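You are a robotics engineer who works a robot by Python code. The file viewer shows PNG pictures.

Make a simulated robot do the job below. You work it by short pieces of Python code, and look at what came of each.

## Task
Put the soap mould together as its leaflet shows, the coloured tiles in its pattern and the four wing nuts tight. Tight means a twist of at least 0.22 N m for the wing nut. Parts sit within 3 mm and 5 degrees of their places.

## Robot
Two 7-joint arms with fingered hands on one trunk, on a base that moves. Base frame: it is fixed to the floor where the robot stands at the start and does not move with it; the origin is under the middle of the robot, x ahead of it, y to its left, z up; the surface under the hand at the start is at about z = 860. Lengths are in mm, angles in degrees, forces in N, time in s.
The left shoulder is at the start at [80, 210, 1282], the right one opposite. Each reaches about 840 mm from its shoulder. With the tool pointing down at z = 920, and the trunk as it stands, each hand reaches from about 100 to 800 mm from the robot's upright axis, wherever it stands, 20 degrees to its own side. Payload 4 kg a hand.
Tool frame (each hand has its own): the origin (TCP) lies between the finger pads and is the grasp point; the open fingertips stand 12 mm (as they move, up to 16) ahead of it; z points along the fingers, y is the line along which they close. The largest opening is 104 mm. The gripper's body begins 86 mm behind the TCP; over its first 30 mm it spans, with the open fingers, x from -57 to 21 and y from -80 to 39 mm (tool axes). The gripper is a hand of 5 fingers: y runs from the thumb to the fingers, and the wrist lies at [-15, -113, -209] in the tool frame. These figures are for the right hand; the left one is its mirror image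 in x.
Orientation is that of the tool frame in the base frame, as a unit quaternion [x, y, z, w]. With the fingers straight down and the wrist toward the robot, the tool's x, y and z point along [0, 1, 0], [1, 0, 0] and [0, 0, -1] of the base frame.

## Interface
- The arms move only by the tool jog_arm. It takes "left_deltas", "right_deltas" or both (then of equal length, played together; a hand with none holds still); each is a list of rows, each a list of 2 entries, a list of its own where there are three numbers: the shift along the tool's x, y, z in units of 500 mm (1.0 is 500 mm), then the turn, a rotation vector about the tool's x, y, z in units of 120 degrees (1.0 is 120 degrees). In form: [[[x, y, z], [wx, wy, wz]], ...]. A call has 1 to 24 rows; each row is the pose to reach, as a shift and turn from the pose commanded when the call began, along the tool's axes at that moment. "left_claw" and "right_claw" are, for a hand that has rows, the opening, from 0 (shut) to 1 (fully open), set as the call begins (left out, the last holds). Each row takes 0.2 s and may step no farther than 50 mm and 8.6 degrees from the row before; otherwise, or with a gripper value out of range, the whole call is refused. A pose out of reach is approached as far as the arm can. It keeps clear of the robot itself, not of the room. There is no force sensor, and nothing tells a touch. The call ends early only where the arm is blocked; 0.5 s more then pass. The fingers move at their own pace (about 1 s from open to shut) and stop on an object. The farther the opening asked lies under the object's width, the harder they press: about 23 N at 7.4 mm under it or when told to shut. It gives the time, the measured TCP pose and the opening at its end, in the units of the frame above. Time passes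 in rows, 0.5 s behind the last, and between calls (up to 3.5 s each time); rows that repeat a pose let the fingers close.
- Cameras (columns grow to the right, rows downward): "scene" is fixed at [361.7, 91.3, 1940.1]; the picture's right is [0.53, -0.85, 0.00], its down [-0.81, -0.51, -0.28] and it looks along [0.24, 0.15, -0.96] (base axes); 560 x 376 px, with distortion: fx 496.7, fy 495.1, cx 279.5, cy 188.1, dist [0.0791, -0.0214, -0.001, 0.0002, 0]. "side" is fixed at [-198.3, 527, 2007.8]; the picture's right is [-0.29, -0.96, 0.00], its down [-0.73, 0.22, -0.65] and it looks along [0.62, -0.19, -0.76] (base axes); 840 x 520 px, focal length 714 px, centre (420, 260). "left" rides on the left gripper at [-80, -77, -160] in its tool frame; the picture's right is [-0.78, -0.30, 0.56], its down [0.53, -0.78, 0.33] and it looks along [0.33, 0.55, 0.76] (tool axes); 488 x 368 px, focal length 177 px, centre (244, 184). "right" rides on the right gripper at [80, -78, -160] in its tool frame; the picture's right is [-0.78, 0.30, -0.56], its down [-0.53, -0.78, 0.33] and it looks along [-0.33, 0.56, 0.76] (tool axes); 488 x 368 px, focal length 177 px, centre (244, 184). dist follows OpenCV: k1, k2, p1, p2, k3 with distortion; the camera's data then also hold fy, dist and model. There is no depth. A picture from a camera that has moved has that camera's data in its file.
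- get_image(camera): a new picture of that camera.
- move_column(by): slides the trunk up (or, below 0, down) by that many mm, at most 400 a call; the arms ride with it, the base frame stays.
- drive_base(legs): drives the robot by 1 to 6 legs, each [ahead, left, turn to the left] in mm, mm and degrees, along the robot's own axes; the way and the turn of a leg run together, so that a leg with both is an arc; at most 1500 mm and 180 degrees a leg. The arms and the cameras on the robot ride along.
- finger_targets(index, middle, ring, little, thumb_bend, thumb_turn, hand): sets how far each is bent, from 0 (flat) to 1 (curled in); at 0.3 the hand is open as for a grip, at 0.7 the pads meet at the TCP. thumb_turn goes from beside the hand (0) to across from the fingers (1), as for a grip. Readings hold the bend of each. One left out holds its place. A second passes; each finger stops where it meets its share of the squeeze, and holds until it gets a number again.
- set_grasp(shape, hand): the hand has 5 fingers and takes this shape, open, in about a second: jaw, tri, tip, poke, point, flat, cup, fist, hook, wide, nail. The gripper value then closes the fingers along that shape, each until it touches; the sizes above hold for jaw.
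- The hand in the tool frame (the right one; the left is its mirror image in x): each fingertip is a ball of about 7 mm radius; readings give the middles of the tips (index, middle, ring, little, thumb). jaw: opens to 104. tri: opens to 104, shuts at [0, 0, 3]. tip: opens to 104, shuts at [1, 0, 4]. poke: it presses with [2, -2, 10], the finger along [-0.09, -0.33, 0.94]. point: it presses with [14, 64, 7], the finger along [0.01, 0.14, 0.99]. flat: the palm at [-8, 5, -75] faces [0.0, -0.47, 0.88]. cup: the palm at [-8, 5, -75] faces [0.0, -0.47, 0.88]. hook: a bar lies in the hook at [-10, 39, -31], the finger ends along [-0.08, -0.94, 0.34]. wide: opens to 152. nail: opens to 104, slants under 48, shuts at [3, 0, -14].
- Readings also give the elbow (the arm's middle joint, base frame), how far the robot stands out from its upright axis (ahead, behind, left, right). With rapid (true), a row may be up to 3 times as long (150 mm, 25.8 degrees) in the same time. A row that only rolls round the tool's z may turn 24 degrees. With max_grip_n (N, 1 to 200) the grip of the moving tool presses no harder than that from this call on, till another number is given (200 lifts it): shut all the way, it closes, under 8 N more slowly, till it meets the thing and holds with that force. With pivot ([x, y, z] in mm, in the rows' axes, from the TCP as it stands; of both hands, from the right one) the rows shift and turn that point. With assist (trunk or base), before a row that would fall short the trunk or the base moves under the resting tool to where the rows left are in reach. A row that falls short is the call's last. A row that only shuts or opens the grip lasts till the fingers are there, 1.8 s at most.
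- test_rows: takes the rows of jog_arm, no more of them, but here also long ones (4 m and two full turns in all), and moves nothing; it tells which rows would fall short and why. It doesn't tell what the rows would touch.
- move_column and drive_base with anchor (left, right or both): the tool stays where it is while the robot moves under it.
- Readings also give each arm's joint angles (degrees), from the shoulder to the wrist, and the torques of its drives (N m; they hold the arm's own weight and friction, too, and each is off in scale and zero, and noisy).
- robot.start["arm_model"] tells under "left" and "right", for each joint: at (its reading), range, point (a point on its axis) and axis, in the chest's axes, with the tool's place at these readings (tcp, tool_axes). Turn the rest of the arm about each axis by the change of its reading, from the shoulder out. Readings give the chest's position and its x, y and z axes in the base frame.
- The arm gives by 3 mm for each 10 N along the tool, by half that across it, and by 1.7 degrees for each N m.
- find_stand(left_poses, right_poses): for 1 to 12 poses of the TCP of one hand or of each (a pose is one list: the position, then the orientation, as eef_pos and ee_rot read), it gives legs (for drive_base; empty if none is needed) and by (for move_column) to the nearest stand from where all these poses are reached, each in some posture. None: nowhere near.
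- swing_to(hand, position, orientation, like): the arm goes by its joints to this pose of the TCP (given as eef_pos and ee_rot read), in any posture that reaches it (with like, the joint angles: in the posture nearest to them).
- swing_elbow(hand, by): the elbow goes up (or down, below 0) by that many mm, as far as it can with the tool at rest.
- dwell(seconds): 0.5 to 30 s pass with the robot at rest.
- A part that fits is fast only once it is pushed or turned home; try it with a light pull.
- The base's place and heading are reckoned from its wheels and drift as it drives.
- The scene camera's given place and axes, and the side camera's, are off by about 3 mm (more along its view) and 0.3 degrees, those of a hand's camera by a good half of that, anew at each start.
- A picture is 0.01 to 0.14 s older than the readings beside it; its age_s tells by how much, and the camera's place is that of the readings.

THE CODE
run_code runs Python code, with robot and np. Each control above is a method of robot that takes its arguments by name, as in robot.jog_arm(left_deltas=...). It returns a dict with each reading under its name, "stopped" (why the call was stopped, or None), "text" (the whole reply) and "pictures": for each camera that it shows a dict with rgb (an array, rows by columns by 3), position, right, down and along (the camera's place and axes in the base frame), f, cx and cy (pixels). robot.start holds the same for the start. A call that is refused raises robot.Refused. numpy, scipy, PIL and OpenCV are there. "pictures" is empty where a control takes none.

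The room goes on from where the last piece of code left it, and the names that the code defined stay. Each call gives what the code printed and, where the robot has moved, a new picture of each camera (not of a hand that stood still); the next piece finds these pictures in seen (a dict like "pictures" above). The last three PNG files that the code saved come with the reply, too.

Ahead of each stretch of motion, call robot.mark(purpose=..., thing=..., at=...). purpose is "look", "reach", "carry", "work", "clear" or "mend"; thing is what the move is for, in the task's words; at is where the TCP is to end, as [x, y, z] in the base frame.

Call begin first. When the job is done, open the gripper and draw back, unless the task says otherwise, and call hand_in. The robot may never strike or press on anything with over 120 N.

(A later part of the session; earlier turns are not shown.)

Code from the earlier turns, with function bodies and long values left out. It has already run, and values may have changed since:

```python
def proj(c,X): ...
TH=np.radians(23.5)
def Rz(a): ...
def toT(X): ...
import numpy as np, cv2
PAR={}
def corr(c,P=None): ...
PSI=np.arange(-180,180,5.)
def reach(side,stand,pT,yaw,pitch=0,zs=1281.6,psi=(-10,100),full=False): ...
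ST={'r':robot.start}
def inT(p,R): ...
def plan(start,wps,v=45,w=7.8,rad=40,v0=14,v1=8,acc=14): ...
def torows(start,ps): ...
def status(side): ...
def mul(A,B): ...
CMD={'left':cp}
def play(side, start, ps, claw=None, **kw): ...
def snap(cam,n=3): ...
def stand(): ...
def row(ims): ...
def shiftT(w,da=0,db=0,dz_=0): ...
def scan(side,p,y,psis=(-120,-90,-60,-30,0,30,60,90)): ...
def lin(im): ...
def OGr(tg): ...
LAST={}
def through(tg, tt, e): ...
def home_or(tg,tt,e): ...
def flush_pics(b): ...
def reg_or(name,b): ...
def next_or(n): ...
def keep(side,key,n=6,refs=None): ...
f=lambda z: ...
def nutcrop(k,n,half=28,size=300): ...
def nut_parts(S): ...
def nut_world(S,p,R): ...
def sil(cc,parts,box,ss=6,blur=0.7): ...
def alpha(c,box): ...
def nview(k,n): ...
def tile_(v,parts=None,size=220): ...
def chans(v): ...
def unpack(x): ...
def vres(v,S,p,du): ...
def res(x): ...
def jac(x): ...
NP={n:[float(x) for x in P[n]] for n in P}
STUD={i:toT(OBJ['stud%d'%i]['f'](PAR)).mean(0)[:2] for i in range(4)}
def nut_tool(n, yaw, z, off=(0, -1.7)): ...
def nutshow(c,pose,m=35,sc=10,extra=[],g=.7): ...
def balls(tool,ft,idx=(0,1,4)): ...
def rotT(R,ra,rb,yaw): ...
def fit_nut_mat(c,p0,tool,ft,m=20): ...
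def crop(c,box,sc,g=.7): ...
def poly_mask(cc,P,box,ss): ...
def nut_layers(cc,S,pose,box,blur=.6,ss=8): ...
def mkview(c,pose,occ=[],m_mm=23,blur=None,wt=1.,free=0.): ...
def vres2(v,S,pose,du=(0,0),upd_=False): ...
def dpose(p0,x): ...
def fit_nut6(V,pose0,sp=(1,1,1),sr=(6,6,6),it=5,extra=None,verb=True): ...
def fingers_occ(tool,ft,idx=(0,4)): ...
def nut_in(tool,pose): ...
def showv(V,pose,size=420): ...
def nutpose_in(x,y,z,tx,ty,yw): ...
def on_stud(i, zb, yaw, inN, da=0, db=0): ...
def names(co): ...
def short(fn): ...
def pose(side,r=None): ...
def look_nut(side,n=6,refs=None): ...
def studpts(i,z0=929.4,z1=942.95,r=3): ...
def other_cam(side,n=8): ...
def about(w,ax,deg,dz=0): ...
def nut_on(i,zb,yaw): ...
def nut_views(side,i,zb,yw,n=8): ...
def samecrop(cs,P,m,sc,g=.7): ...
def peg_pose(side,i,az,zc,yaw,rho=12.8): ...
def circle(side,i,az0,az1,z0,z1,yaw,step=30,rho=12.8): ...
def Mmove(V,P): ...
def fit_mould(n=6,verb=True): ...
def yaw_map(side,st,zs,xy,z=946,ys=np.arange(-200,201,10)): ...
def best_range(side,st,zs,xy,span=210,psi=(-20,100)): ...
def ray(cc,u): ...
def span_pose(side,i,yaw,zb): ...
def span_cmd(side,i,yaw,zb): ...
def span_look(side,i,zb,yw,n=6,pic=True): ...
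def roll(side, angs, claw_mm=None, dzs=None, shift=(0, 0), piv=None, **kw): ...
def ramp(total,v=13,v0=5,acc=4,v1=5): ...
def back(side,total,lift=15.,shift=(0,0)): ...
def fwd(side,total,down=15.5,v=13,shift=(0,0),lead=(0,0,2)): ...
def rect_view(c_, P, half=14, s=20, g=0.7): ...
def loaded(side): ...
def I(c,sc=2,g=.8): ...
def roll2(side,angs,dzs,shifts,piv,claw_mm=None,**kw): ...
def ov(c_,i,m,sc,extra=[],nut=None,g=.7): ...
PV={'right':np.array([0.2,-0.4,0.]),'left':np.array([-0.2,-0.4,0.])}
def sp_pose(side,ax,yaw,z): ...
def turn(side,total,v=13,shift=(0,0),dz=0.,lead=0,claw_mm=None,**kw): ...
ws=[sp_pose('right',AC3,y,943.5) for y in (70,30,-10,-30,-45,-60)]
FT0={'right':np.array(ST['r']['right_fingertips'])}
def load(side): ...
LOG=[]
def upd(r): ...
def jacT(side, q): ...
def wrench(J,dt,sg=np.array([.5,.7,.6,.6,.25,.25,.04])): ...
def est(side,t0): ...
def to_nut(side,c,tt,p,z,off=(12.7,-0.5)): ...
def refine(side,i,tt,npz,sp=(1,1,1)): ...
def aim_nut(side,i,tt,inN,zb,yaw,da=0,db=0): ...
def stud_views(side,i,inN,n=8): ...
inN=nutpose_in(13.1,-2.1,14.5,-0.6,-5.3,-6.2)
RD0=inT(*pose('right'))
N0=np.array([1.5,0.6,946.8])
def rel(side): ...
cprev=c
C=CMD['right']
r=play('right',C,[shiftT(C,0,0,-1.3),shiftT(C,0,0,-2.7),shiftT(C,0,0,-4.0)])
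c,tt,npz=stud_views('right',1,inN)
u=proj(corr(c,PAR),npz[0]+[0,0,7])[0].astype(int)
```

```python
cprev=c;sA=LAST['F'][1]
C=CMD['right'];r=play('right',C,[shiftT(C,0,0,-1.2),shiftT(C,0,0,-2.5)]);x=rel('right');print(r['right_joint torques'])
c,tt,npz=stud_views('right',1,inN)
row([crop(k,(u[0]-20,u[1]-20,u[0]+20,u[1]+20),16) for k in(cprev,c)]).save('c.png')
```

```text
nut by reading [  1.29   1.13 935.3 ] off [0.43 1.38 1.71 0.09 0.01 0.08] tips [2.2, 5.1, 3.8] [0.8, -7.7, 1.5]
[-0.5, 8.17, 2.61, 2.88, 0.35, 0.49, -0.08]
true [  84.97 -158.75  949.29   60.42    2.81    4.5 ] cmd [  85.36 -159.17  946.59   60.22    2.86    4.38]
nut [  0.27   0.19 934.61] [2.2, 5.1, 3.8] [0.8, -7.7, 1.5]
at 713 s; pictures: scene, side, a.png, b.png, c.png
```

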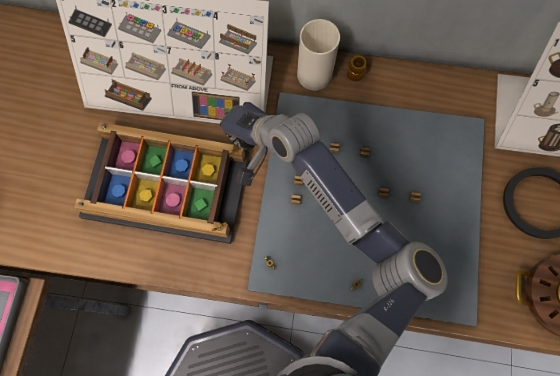

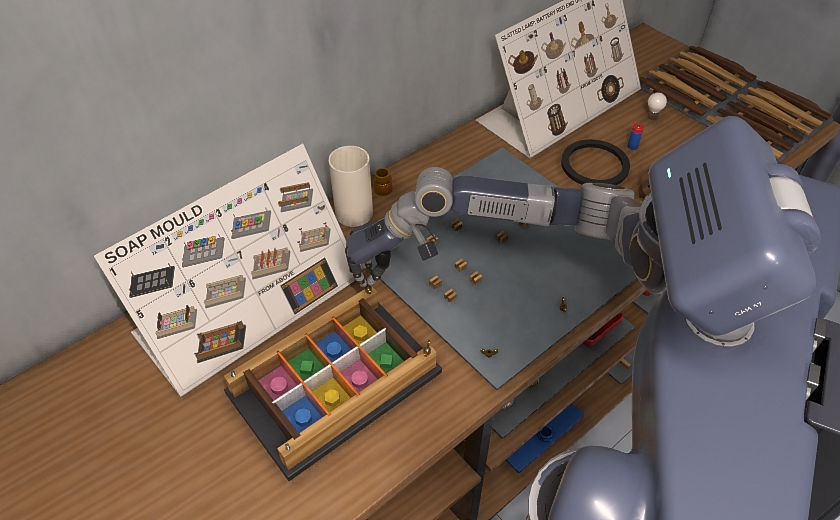

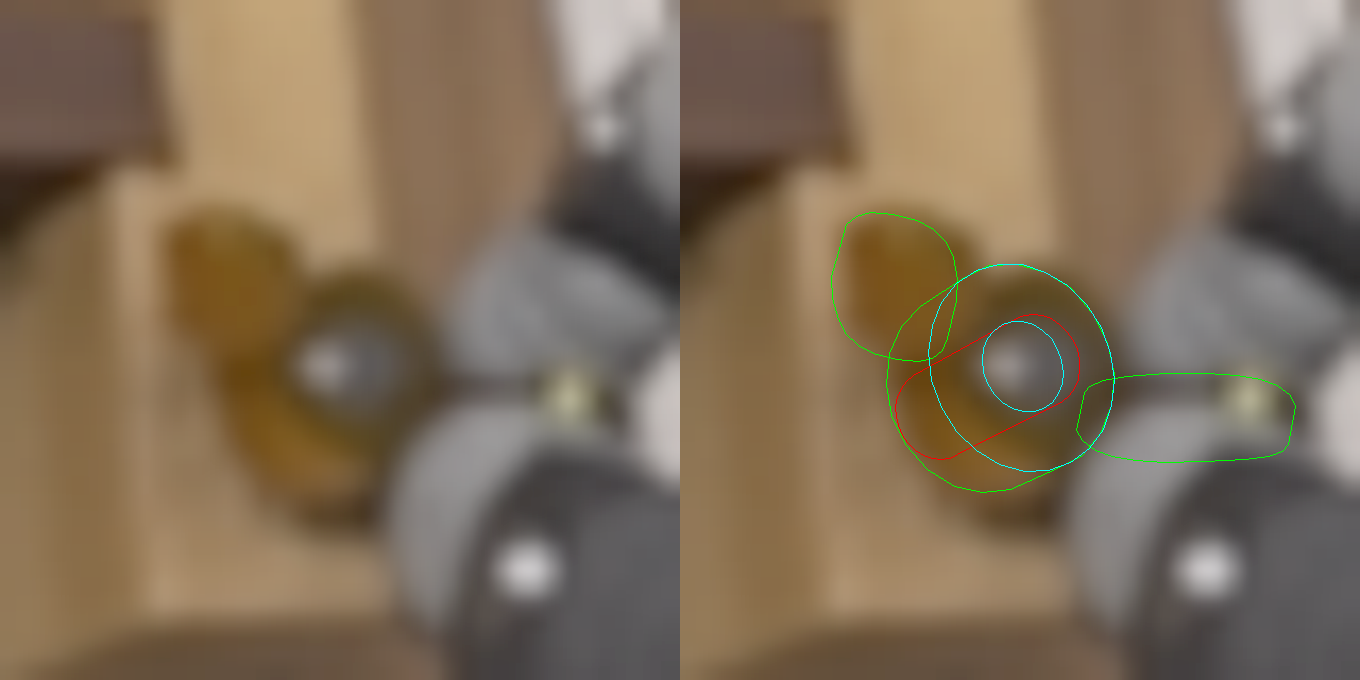

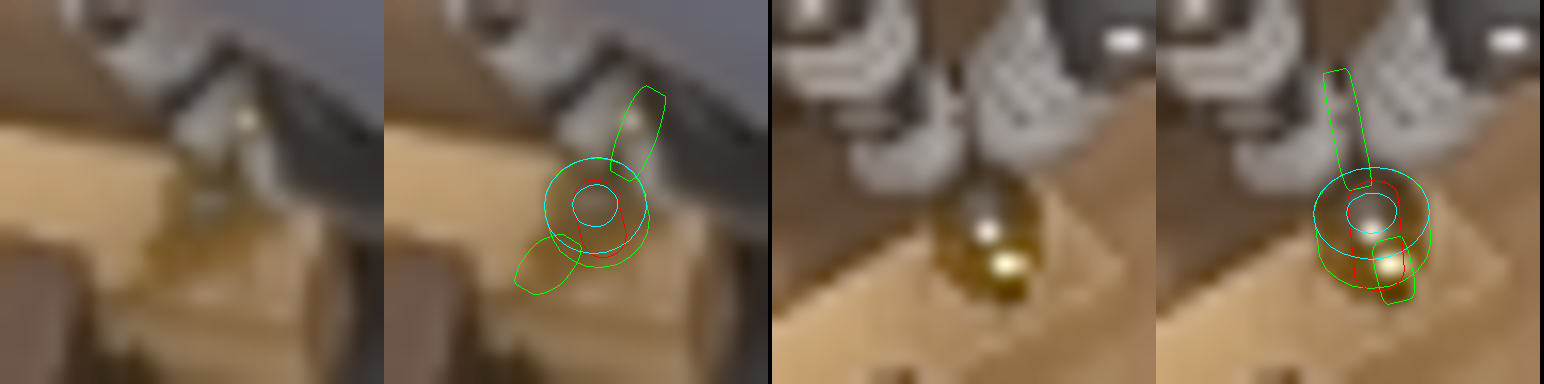

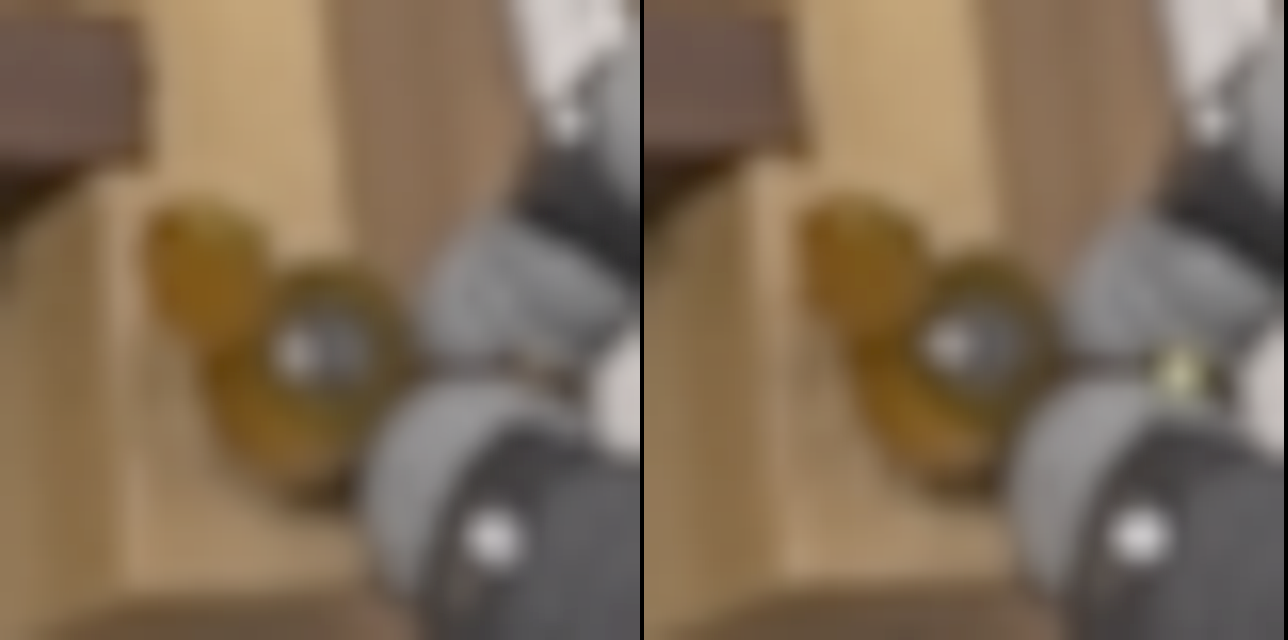

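```python
def start_turn(side,inN,total,dz=-0.4,drift=(0,0)):
    C=CMD[side];ax=mul(C,inN)[0];A=ramp(total,v=8,v0=4,acc=2,v1=4);ps=[]
    for a in A:
        Rr=Rz(np.radians(-a));k=a/total;p=ax+Rr@(C[0]-ax)+[0,0,dz*k]+Rz(TH)@np.array([drift[0]*k,drift[1]*k,0]);ps.append((p,Rr@C[1]))
    return ps
ps=start_turn('right',inN,110)
rr=robot.test_rows(right_deltas=torows(CMD['right'],ps));print(len(ps),rr['text'][:200]);print(inT(*ps[-1]),toT(mul(CMD['right'],inN)[0]))
AC1=toT(mul(CMD['right'],inN)[0])[:2]
if rr['text'].startswith('every'):
    robot.mark(purpose="work",thing="wing nut on the far right stud",at=[float(x) for x in ps[-1][0]])
    r=play('right',CMD['right'],ps);status('right');x=rel('right');print(r['right_joint torques'])
    c,tt,npz=stud_views('right',1,inN)
```

```text
16 every row is in reach
right fingertips at the last pose, as now bent (base frame): [[639.0, 359.0, 943.0], [623.0, 355.0, 1005.0], [614.0, 342.0, 1012.0], [606.0, 332.0, 1016.0], [627.0, 364.0, 943.0]
[  64.23 -162.36  946.19  -49.78    3.13   -4.19] [  73.67 -153.37  931.88]
t=716.9 right T [  64.22 -163.24  947.2   -50.09    3.26   -4.16] w 0.0 q [14.5, 50.0, -57.9, 70.7, -0.9, -113.2, 101.2] elbowT [-148. -343. 1078.] stopped None
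   nut by reading [-20.27  -4.33 934.2 ] off [-0.01 -0.89  1.01 -0.31  0.12  0.03] tips [2.2, 5.1, 3.8] [0.8, -7.7, 1.5]
[-2.3, 9.69, 0.86, 3.78, -0.01, 0.06, -0.06]
true [  62.91 -162.17  947.71  -50.3     3.26   -4.16] cmd [  64.23 -162.36  946.19  -49.78    3.13   -4.19]
nut [ -0.5   -0.1  933.05] [2.2, 5.1, 3.8] [0.8, -7.7, 1.5]
at 717 s; pictures: scene, right, side, a.png, b.png
```

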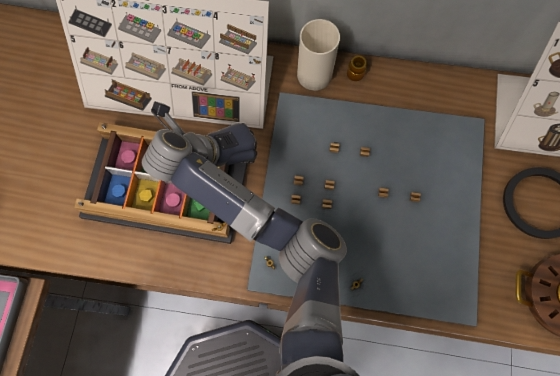

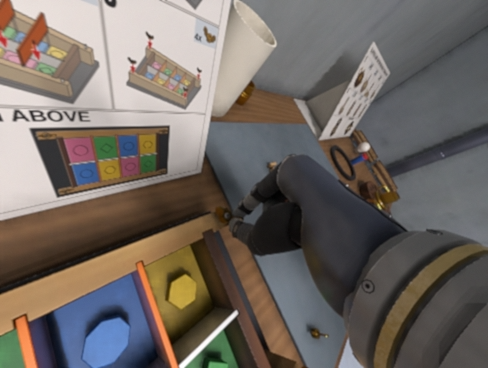

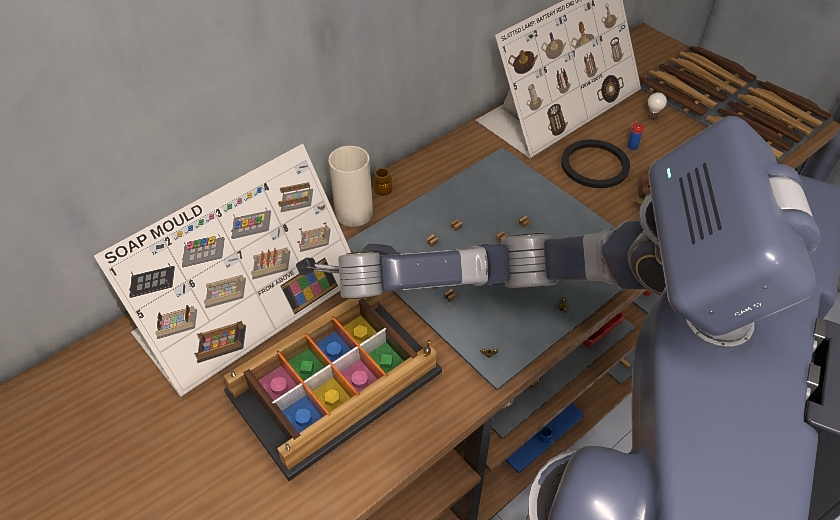

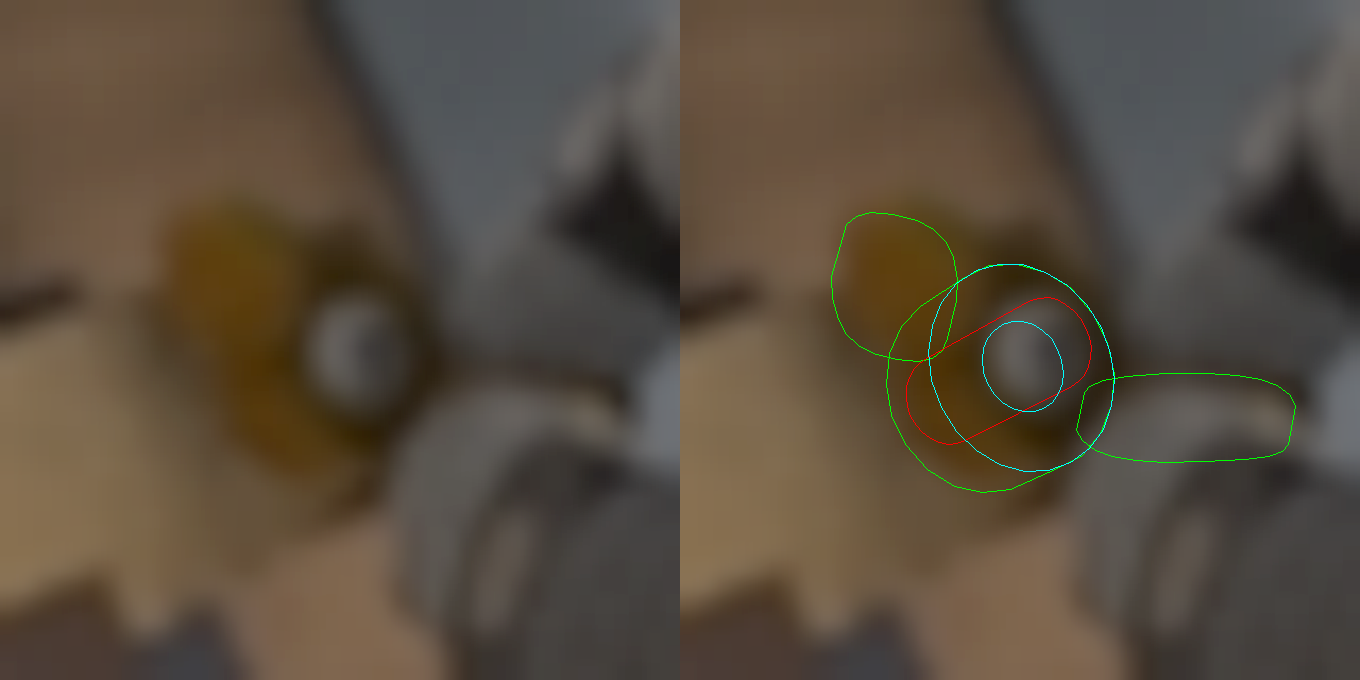

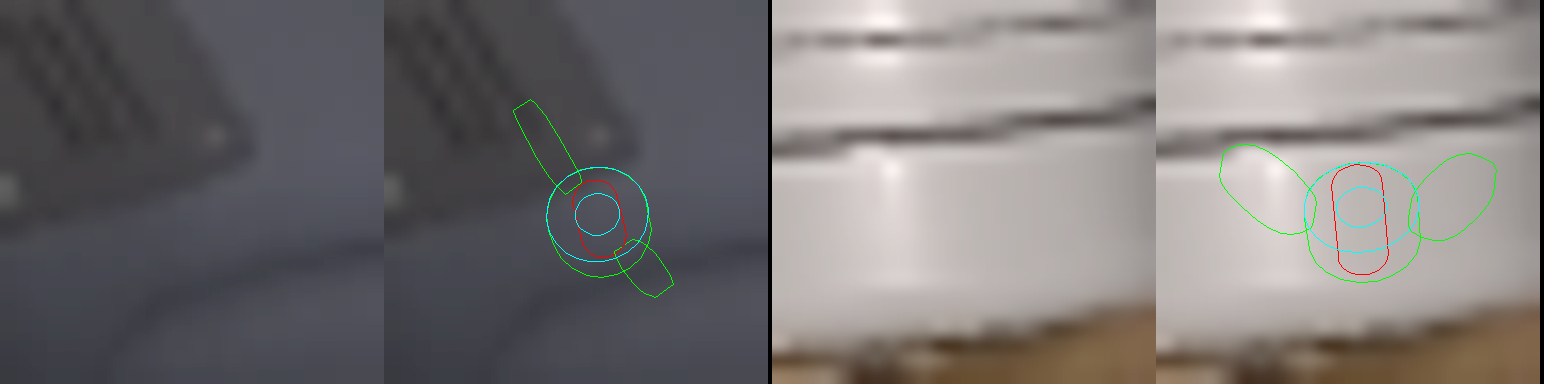

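```python
status('right');status('left');print(inT(*CMD['right']),AC1,len(LOG),LOG[-1]['time'],ST['r']['right_shape'])
s,sc_=fit_mould(10)[::-1];print(STUD)
c,tt,npz=stud_views('right',1,nutpose_in(13.1,-2.1,12.3,-0.6,-5.3,-6.2))
print('wing yaw',inT(*mul(tt,inN)), np.degrees(np.arctan2(*(Rz(-TH)@mul(tt,inN)[1][:,0])[1::-1])))
```

```text
t=716.9 right T [  64.22 -163.24  947.2   -50.09    3.26   -4.16] w 0.0 q [14.5, 50.0, -57.9, 70.7, -0.9, -113.2, 101.2] elbowT [-148. -343. 1078.] stopped None
t=716.9 left T [-262.26  372.69 1031.2   -30.88    0.07    0.14] w 27.2 q [75.4, 70.5, -70.9, 72.0, 98.1, -83.7, -62.7] elbowT [-607.  296. 1176.] stopped None
[  64.23 -162.36  946.19  -49.78    3.13   -4.19] [  73.67 -153.37] 23 716.9 tip
mould [-3.35 -2.38 -1.36] change [0.1  0.02 0.04]
{0: array([ 80.66, 139.18]), 1: array([  73.18, -153.07]), 2: array([-94.92, 143.67]), 3: array([-102.4 , -148.58])}
true [  63.1  -162.1   947.79  -50.28    3.26   -4.16] cmd [  64.23 -162.36  946.19  -49.78    3.13   -4.19]
nut [ -0.64   0.06 935.32] [2.2, 5.1, 3.8] [0.8, -7.7, 1.5]
wing yaw [  72.67 -153.17  933.13  135.88    0.58    0.47] 45.87720063304727
at 717 s; pictures: a.png, b.png
```

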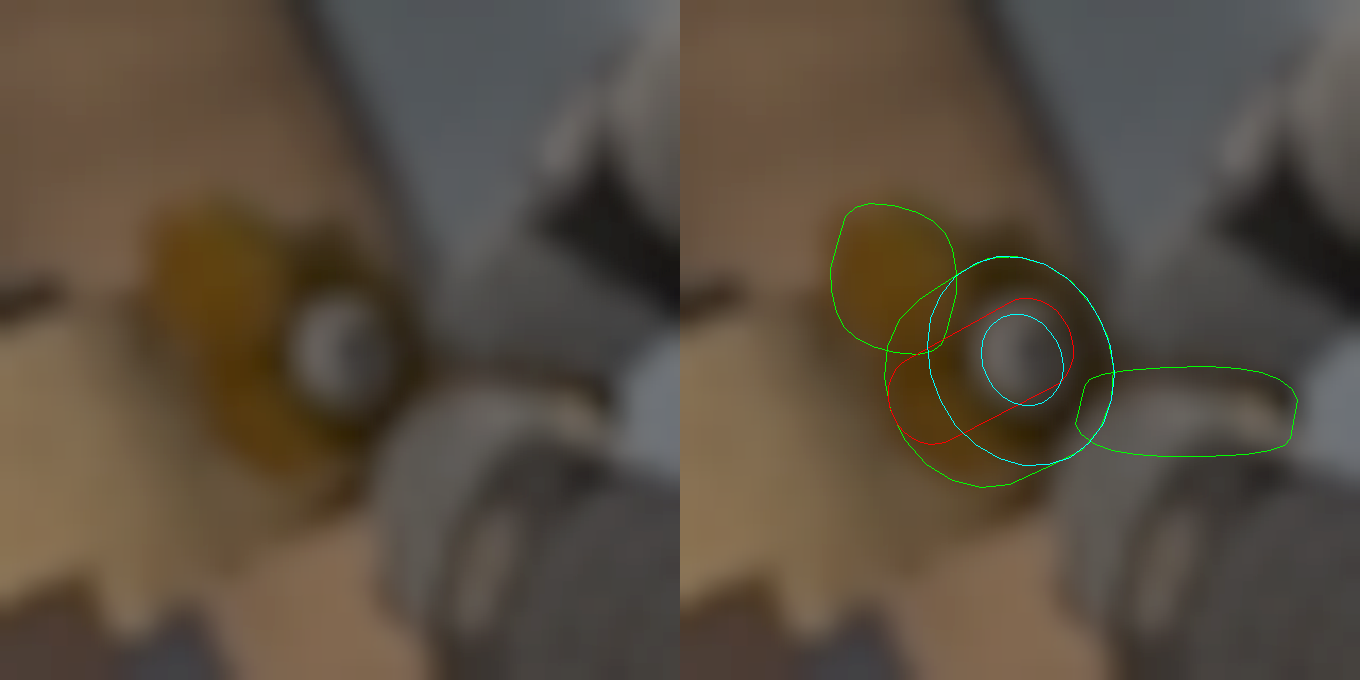

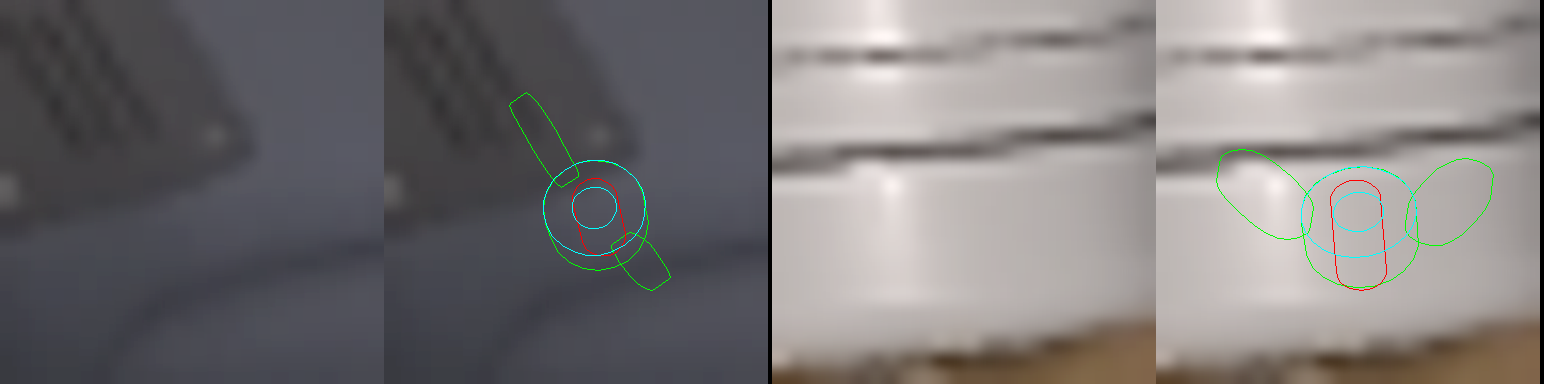

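```python
for y in (-70,-55,-45,-30,0,60,120,135,145,155,165):
    print(y,scan('right',(*STUD[1],950),y,psis=(0,30,60,90,105,120))[0])
PV['right']=np.array([-0.2,0.,0.])
ws=[sp_pose('right',AC1,y,965) for y in (-50,0,50,100,130,145,155)]+[sp_pose('right',AC1,y,949) for y in (155,100,50,0,-30,-45)]
rr=robot.test_rows(right_deltas=torows(CMD['right'],ws));print(rr['text'][:900])
```

```text
-70 {0: 3, 30: -1, 60: 1, 90: 10, 105: 16, 120: 23}
-55 {0: 9, 30: 2, 60: 5, 90: 14, 105: 21, 120: 24}
-45 {0: 13, 30: 6, 60: 8, 90: 18, 105: 25, 120: 23}
-30 {0: 20, 30: 13, 60: 15, 90: 25, 105: 32, 120: 23}
0 {0: 31, 30: 29, 60: 33, 90: 43, 105: 34, 120: 23}
60 {0: 29, 30: 40, 60: 56, 90: 46, 105: 35, 120: 23}
120 {0: 8, 30: 16, 60: 27, 90: 37, 105: 25, 120: 10}
135 {0: 5, 30: 10, 60: 18, 90: 25, 105: 27, 120: 12}
145 {0: 4, 30: 8, 60: 13, 90: 18, 105: 18, 120: 14}
155 {0: 5, 30: 5, 60: 5, 90: 5, 105: 5, 120: 5}
Traceback (most recent call last):
  File "code253", line 3, in <module>
    print(y,scan('right',(*STUD[1],950),y,psis=(0,30,60,90,105,120))[0])
            ~~~~^^^^^^^^^^^^^^^^^^^^^^^^^^^^^^^^^^^^^^^^^^^^^^^^^^^^
  File "code106", line 3, in scan
    st=stand();a,b,h_=st;zs=ST['r']['chest position'][2];pp=(np.array(p,float)-[a,b,zs])@Rz(np.radians(h_));q,E,mg=ik(side,pp,toolR(y-h_,0))
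                                                                                                            ^^^^^^
TypeError: cannot unpack non-iterable NoneType object
at 717 s; pictures: none, as the robot has not moved
```

```python
PV['right']=np.array([-0.2,0.,0.])
ws=[sp_pose('right',AC1,y,965) for y in (-50,0,50,100,130,146)]+[sp_pose('right',AC1,y,949) for y in (146,100,50,0,-30,-48)]
rr=robot.test_rows(right_deltas=torows(CMD['right'],ws));print(rr['text'][:700])
st=stand()
for h in (24,28,32,36):
    ys,M,Q=yaw_map('right',(st[0],st[1],h),1281.6,STUD[1],z=948,ys=np.array([-60,-50,-40,-30,135,145,155,165]));j=np.argmin(abs(PSI-90));j2=np.argmin(abs(PSI-60))
    print(h,M[:,j].round(),M[:,j2].round(),'nut1',int(reach('right',(st[0],st[1],h),(*NP['nut1'][:2],884),136)))
```

```text
right hand would fall short: row 6, 7, 8 (row 6: joint 4, 6 at its end (1 is at the shoulder); short by 2.0 mm and 92.0 degrees; another posture of the arm reaches the last pose; with assist the robot looks for a place from which the rows are in reach)
right fingertips at the last pose, as now bent (base frame): [[644.0, 372.0, 945.0], [633.0, 365.0, 1008.0], [625.0, 351.0, 1015.0], [618.0, 341.0, 1020.0], [632.0, 376.0, 947.0]]
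24 [ 13.  17.  21.  26.  26.  18.   6. -99.] [  4.   7.  11.  16.  19.  13.   6. -99.] nut1 35
28 [12. 16. 20. 25. 27. 20. 14.  8.] [ 2.  5.  9. 14. 18. 13.  9.  5.] nut1 29
32 [11. 15. 19. 24. 29. 22. 16. 10.] [ 0.  4.  8. 13. 18. 13.  8.  4.] nut1 25
36 [11. 14. 18. 23. 29. 23. 17. 12.] [-1.  3.  7. 12. 18. 13.  8.  4.] nut1 18
at 717 s; pictures: scene, side
```

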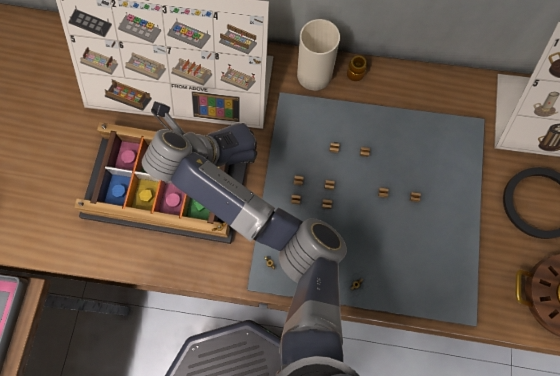

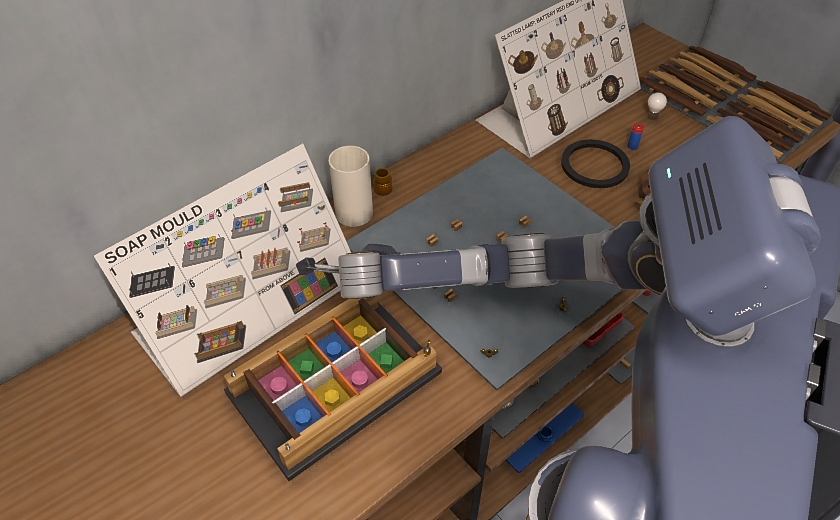

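```python
def torows_u(start,ps):
    o=torows(start,ps);prev=np.zeros(3)
    for r_ in o:
        v=np.array(r_[1])*120;n=np.linalg.norm(v)
        if n>1e-6:
            v2=v*(n-360)/n
            if np.linalg.norm(v2-prev)<np.linalg.norm(v-prev): v=v2
        r_[1]=[float(x/120) for x in v];prev=v
    return o
for top in (146,152):
    ws=[sp_pose('right',AC1,y,965) for y in (-50,0,50,100,130,top)]+[sp_pose('right',AC1,y,949) for y in (top,100,50,0,-30,-48)]
    rr=robot.test_rows(right_deltas=torows_u(CMD['right'],ws));print(top,rr['text'][:400].split('\nright fingertips')[0])
```

```text
146 every row is in reach
152 every row is in reach
at 717 s; pictures: scene, side
```

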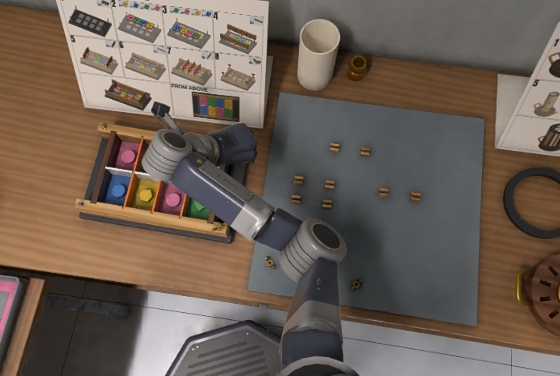

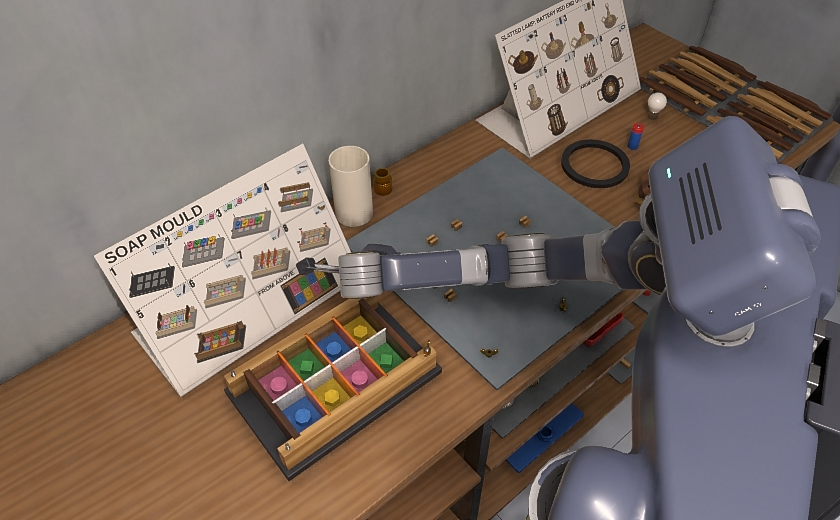

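```python
def to_spanner(side,AC,top,z=966.):
    q=inT(*CMD[side]);w=sp_pose(side,AC,q[3],z)
    robot.mark(purpose="clear",thing="wing nut",at=[float(x) for x in w[0]])
    C=CMD[side];ps=[C,C]+plan(C,[shiftT(C,0,0,12),w],v=9,v0=6,v1=5,w=4,rad=5)
    r=play(side,C,ps,18/104,max_grip_n=200);status(side);print(r[side+'_fingertips'][0],r[side+'_fingertips'][4])
    c,tt=look_nut(side)
    robot.mark(purpose="reach",thing="wing nut",at=[float(x) for x in sp_pose(side,AC,top,949)[0]])
    r=upd(robot.set_grasp(shape='tri',hand=side))
    A=-ramp(top-q[3],v=23.5,v0=10,acc=8,v1=8);r=roll2(side,A,np.zeros(len(A)),np.zeros((len(A),2)),PV[side],claw_mm=4);print(r[side+'_fingertips'],r[side+'_bend'])
    r=upd(robot.finger_targets(index=0.5,middle=0.695,thumb_bend=0.705,thumb_turn=0.915,hand=side));print(r[side+'_fingertips'],r[side+'_bend'])
    return c,tt
c1,tt1=to_spanner('right',AC1,149)
nutshow(c1,nut_on(1,935.5,46),m=22,sc=15,extra=[studpts(1)],g=.6).save('c.png')
def sp_look(side,i,zb,wy,n=6):
    c,tt=look_nut(side,n);ft=np.array(ST['r'][side+'_fingertips']);mid=(ft[1]+ft[4])/2
    print('   pegs',ft[1],ft[4],'mid-stud',(toT(tt[0]+tt[1]@mid)-[*STUD[i],0]).round(1),'r',round(np.linalg.norm(ft[1]-ft[4])/2,1))
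    nutshow(c,nut_on(i,zb,wy),m=25,sc=14,extra=[studpts(i)]+balls(tt,ft,(1,4)),g=.6).save('a.png');return c,tt
c,tt=sp_look('right',1,935.5,46)
s=snap('side',16);sc_=snap('scene',12);row([ov(s,1,14,16,nut=nut_on(1,935.5,46)),ov(sc_,1,14,16,nut=nut_on(1,935.5,46))]).save('b.png')
```

```text
t=719.9 right T [  73.81 -154.22  966.1   -49.74   -0.03    0.23] w 18.5 q [14.1, 52.9, -53.2, 69.7, 3.4, -112.9, 98.0] elbowT [-139. -340. 1092.] stopped None
[0.3, 15.9, 4.5] [-0.5, -16.5, 3.3]
true [  73.79 -152.9   966.47  -49.83   -0.17    0.32] cmd [  73.83 -153.24  966.    -49.78   -0.      0.  ]
t=723.4 right T [  73.57 -153.79  966.5   148.96   -0.36    0.  ] w 53.7 q [16.9, 74.9, -62.9, 20.1, 91.0, -105.2, -121.3] elbowT [ -85. -346. 1196.] stopped None
  cmd [  73.57 -153.54  966.    149.     -0.      0.  ] tau [-0.47, 13.92, 0.09, 2.25, 0.72, -0.42, -0.02] tips [8.2, 55.1, 4.6] [-0.3, -28.1, 3.4]
[[8.2, 55.1, 4.6], [-9.1, 20.5, 4.4], [-24.9, -6.9, -55.1], [-35.9, -7.5, -62.5], [-0.3, -28.1, 3.4]] [0.32, 0.6, 0.95, 0.96, 0.52, 1.0]
[[7.2, 39.5, 5.7], [-11.1, 8.8, 4.1], [-24.9, -6.9, -55.1], [-35.9, -7.5, -62.5], [11.1, -9.0, 2.8]] [0.44, 0.68, 0.95, 0.96, 0.7, 0.96]
true [  74.3  -152.88  967.29  148.81   -0.35    0.02] cmd [  73.57 -153.54  966.    149.     -0.      0.  ]
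   pegs [-11.1   8.8   4.1] [11.1 -9.   2.8] mid-stud [  1.2   0.1 963.8] r 14.2
at 725 s; pictures: scene, right, side, c.png, a.png, b.png
```

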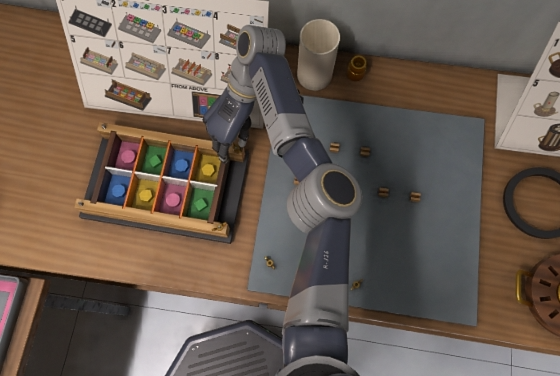

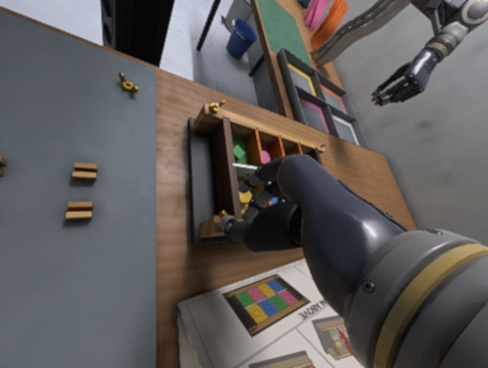

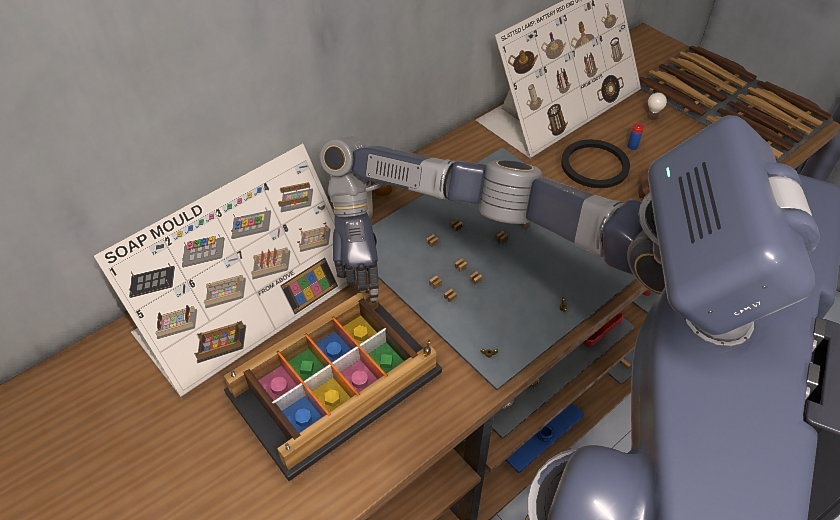

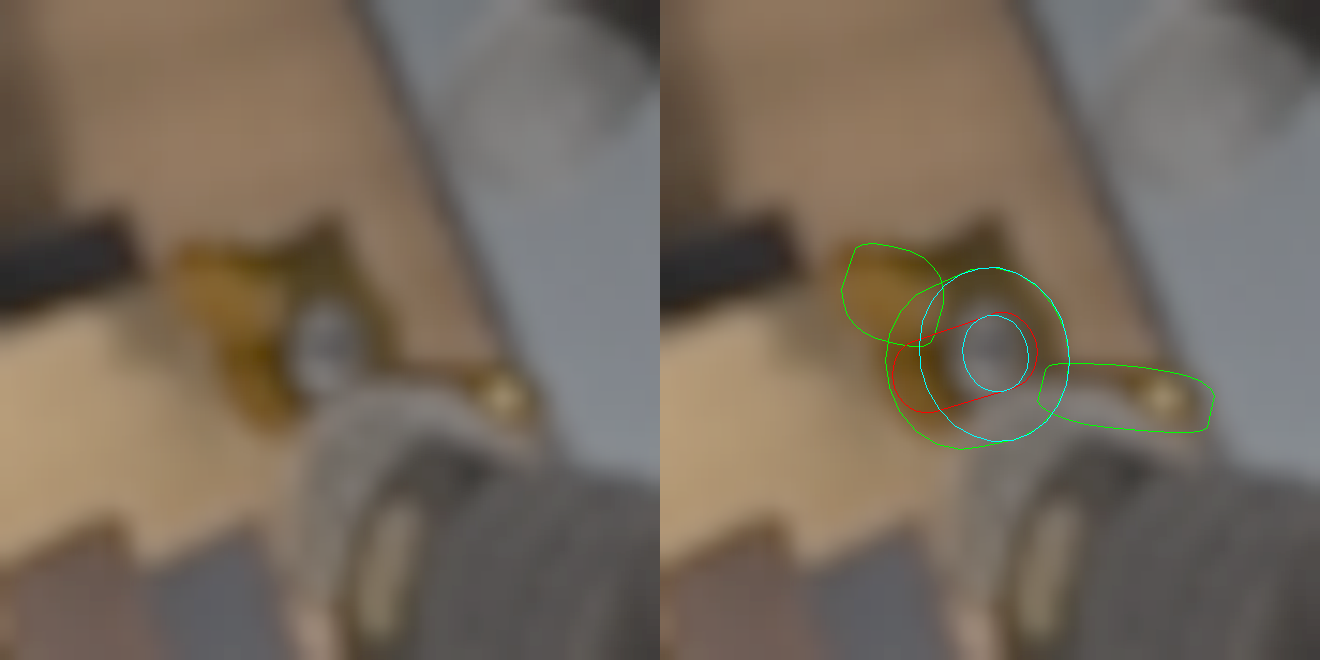

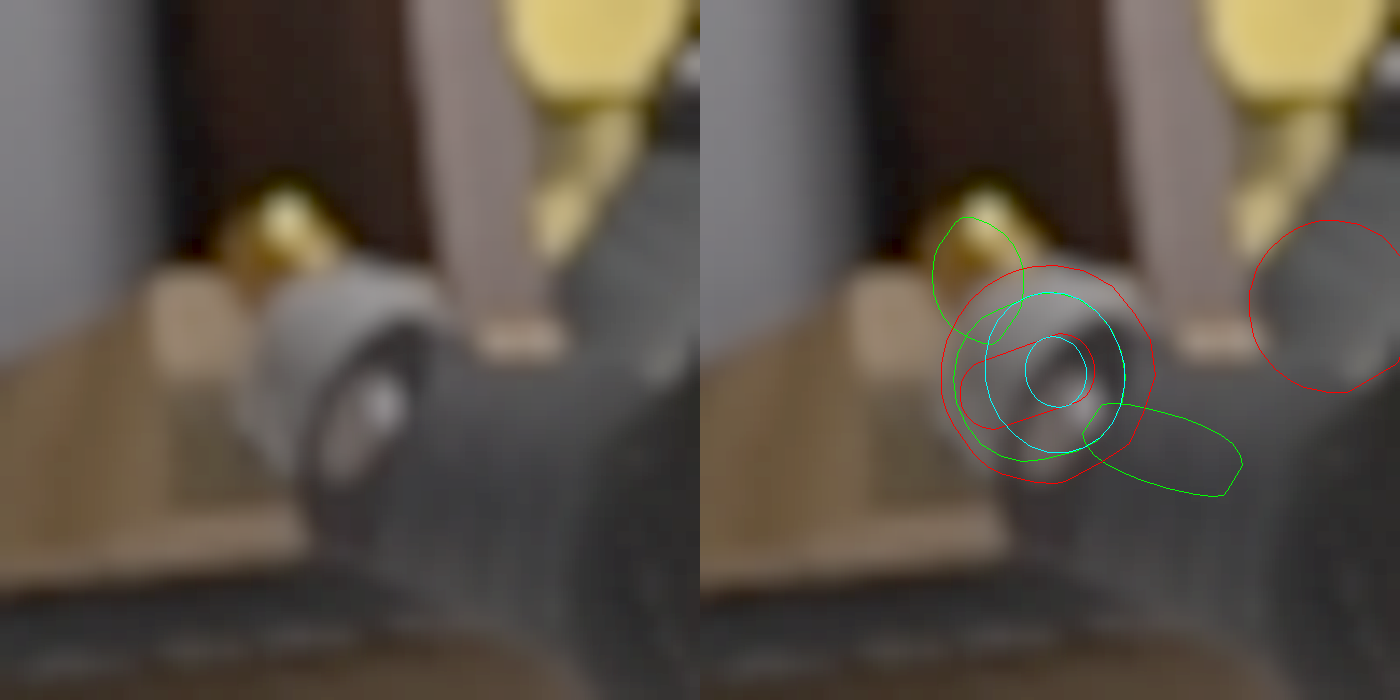

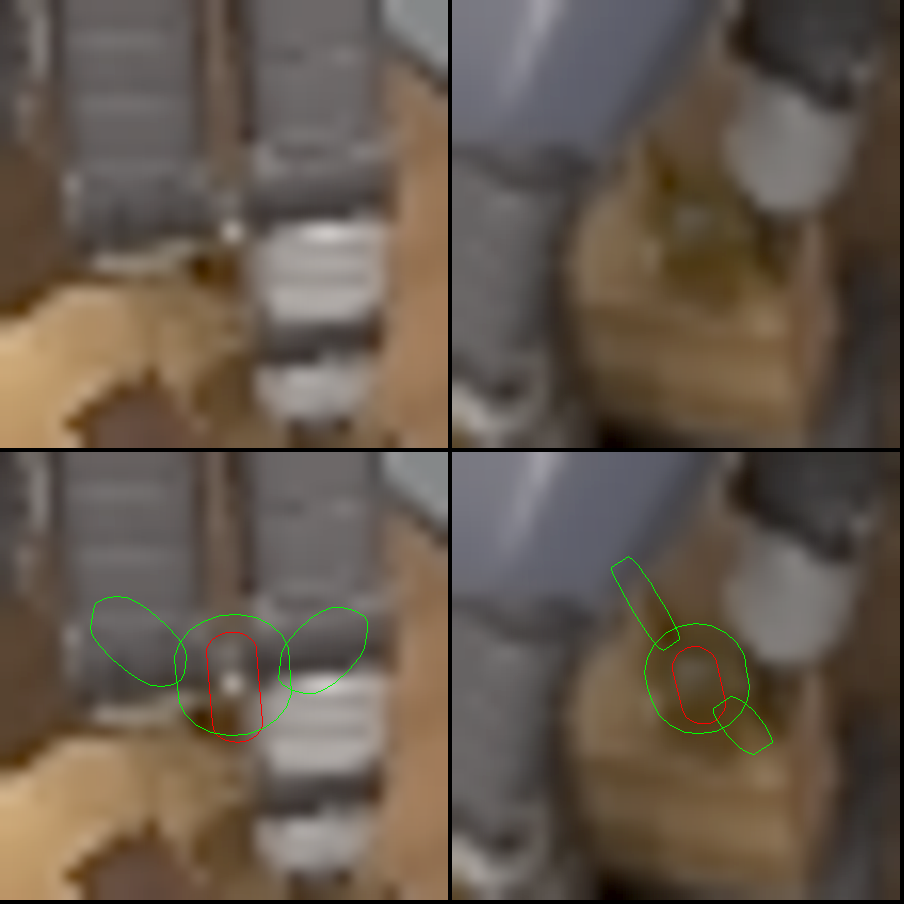

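```python
import io,contextlib
FT0['right']=np.array(ST['r']['right_fingertips']);PV['right']=np.array([0.,-0.1,0.]);AC1=np.array([73.2,-153.2])
def quiet(f,*a,**k):
    with contextlib.redirect_stdout(io.StringIO()): r=f(*a,**k)
    if r['stopped']: print('STOPPED',r['stopped'])
    return r
def stroke(side,AC,z,end,v=15):
    # from above the nut: down to z (cmd), then clockwise to yaw end
    q=inT(*CMD[side]);cur=toT(CMD[side][0]+CMD[side][1]@PV[side]);dn=cur[2]-z;tot=(q[3]-end)%360
    if dn>3: A=np.r_[0,0,2,2+ramp(tot-2,v=v,v0=7,acc=4,v1=6)];dz=np.r_[dn*.55,dn*.9,np.full(len(A)-2,dn)]
    else: A=ramp(tot,v=v,v0=7,acc=4,v1=6);dz=np.full(len(A),dn)
    quiet(roll2,side,A,dz,np.tile(AC-cur[:2],(len(A),1)),PV[side]);return load(side)
def wind(side,top,lift=15.):
    q=inT(*CMD[side]);tot=(top-q[3])%360;A=-np.r_[7,7+ramp(tot-7,v=23.5,v0=12,acc=8,v1=8)]
    return quiet(roll2,side,A,np.r_[-lift*.7,np.full(len(A)-1,-lift)],np.zeros((len(A),2)),PV[side])
def free(d): return d['give']<1.6 and max(map(abs,d['off']))<2.6
robot.mark(purpose="work",thing="wing nut on the far right stud",at=[float(x) for x in sp_pose('right',AC1,-45,948)[0]])
H1=[]
d=stroke('right',AC1,948.3,-45);print(ST['r']['right_joint angles'],ST['r']['time']);c,tt=sp_look('right',1,935,49);H1.append(c)
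if free(d):
    wind('right',149);print(ST['r']['right_joint angles'],ST['r']['time'])
    d=stroke('right',AC1,947.7,-45);c,tt=sp_look('right',1,934.3,49);H1.append(c)
row([nutshow(k,nut_on(1,935,49),m=22,sc=10,extra=[studpts(1)],g=.6) for k in H1]).save('b.png')
```

```text
yaw -45.0 {'give': -4.1, 'lag': 0.06, 'off': [0.1, 0.8, -0.6], 'tilt': [-0.11, -0.02]} d finger [-1.1 -1.4 -2.6] d thumb [ 1.4  2.7 -1.7] tau [-0.76, 11.22, 0.97, 4.16, -0.84, -0.04, -0.07]
[16.1, 50.7, -56.1, 71.0, 3.3, -108.8, 95.8] 729.1
true [  72.   -152.56  948.09  -45.15   -0.01    0.09] cmd [  73.27 -153.27  948.3   -45.     -0.      0.  ]
   pegs [-12.2   7.4   1.5] [12.5 -6.3  1.1] mid-stud [ -0.7   0.2 946.8] r 14.1
Traceback (most recent call last):
  File "code257", line 22, in <module>
    wind('right',149);print(ST['r']['right_joint angles'],ST['r']['time'])
    ~~~~^^^^^^^^^^^^^
  File "code257", line 16, in wind
    return quiet(roll2,side,A,np.r_[-lift*.7,np.full(len(A)-1,-lift)],np.zeros((len(A),2)),PV[side])
  File "code257", line 5, in quiet
    with contextlib.redirect_stdout(io.StringIO()): r=f(*a,**k)
                                                      ~^^^^^^^^
  File "code214", line 8, in roll2
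    r=upd(robot.jog_arm(**a,pivot=[float(x) for x in piv],**kw));R2=R@Rz(np.radians(angs[-1]));CMD[side]=(p+R@(piv+sh+[0,0,dzs[-1]])-R2@piv,R2)
          ~~~~~~~~~~~~~^^^^^^^^^^^^^^^^^^^^^^^^^^^^^^^^^^^^^^^^
Refused: row 2 steps farther than a row can; nothing moved
at 729 s; pictures: scene, right, side, a.png
```

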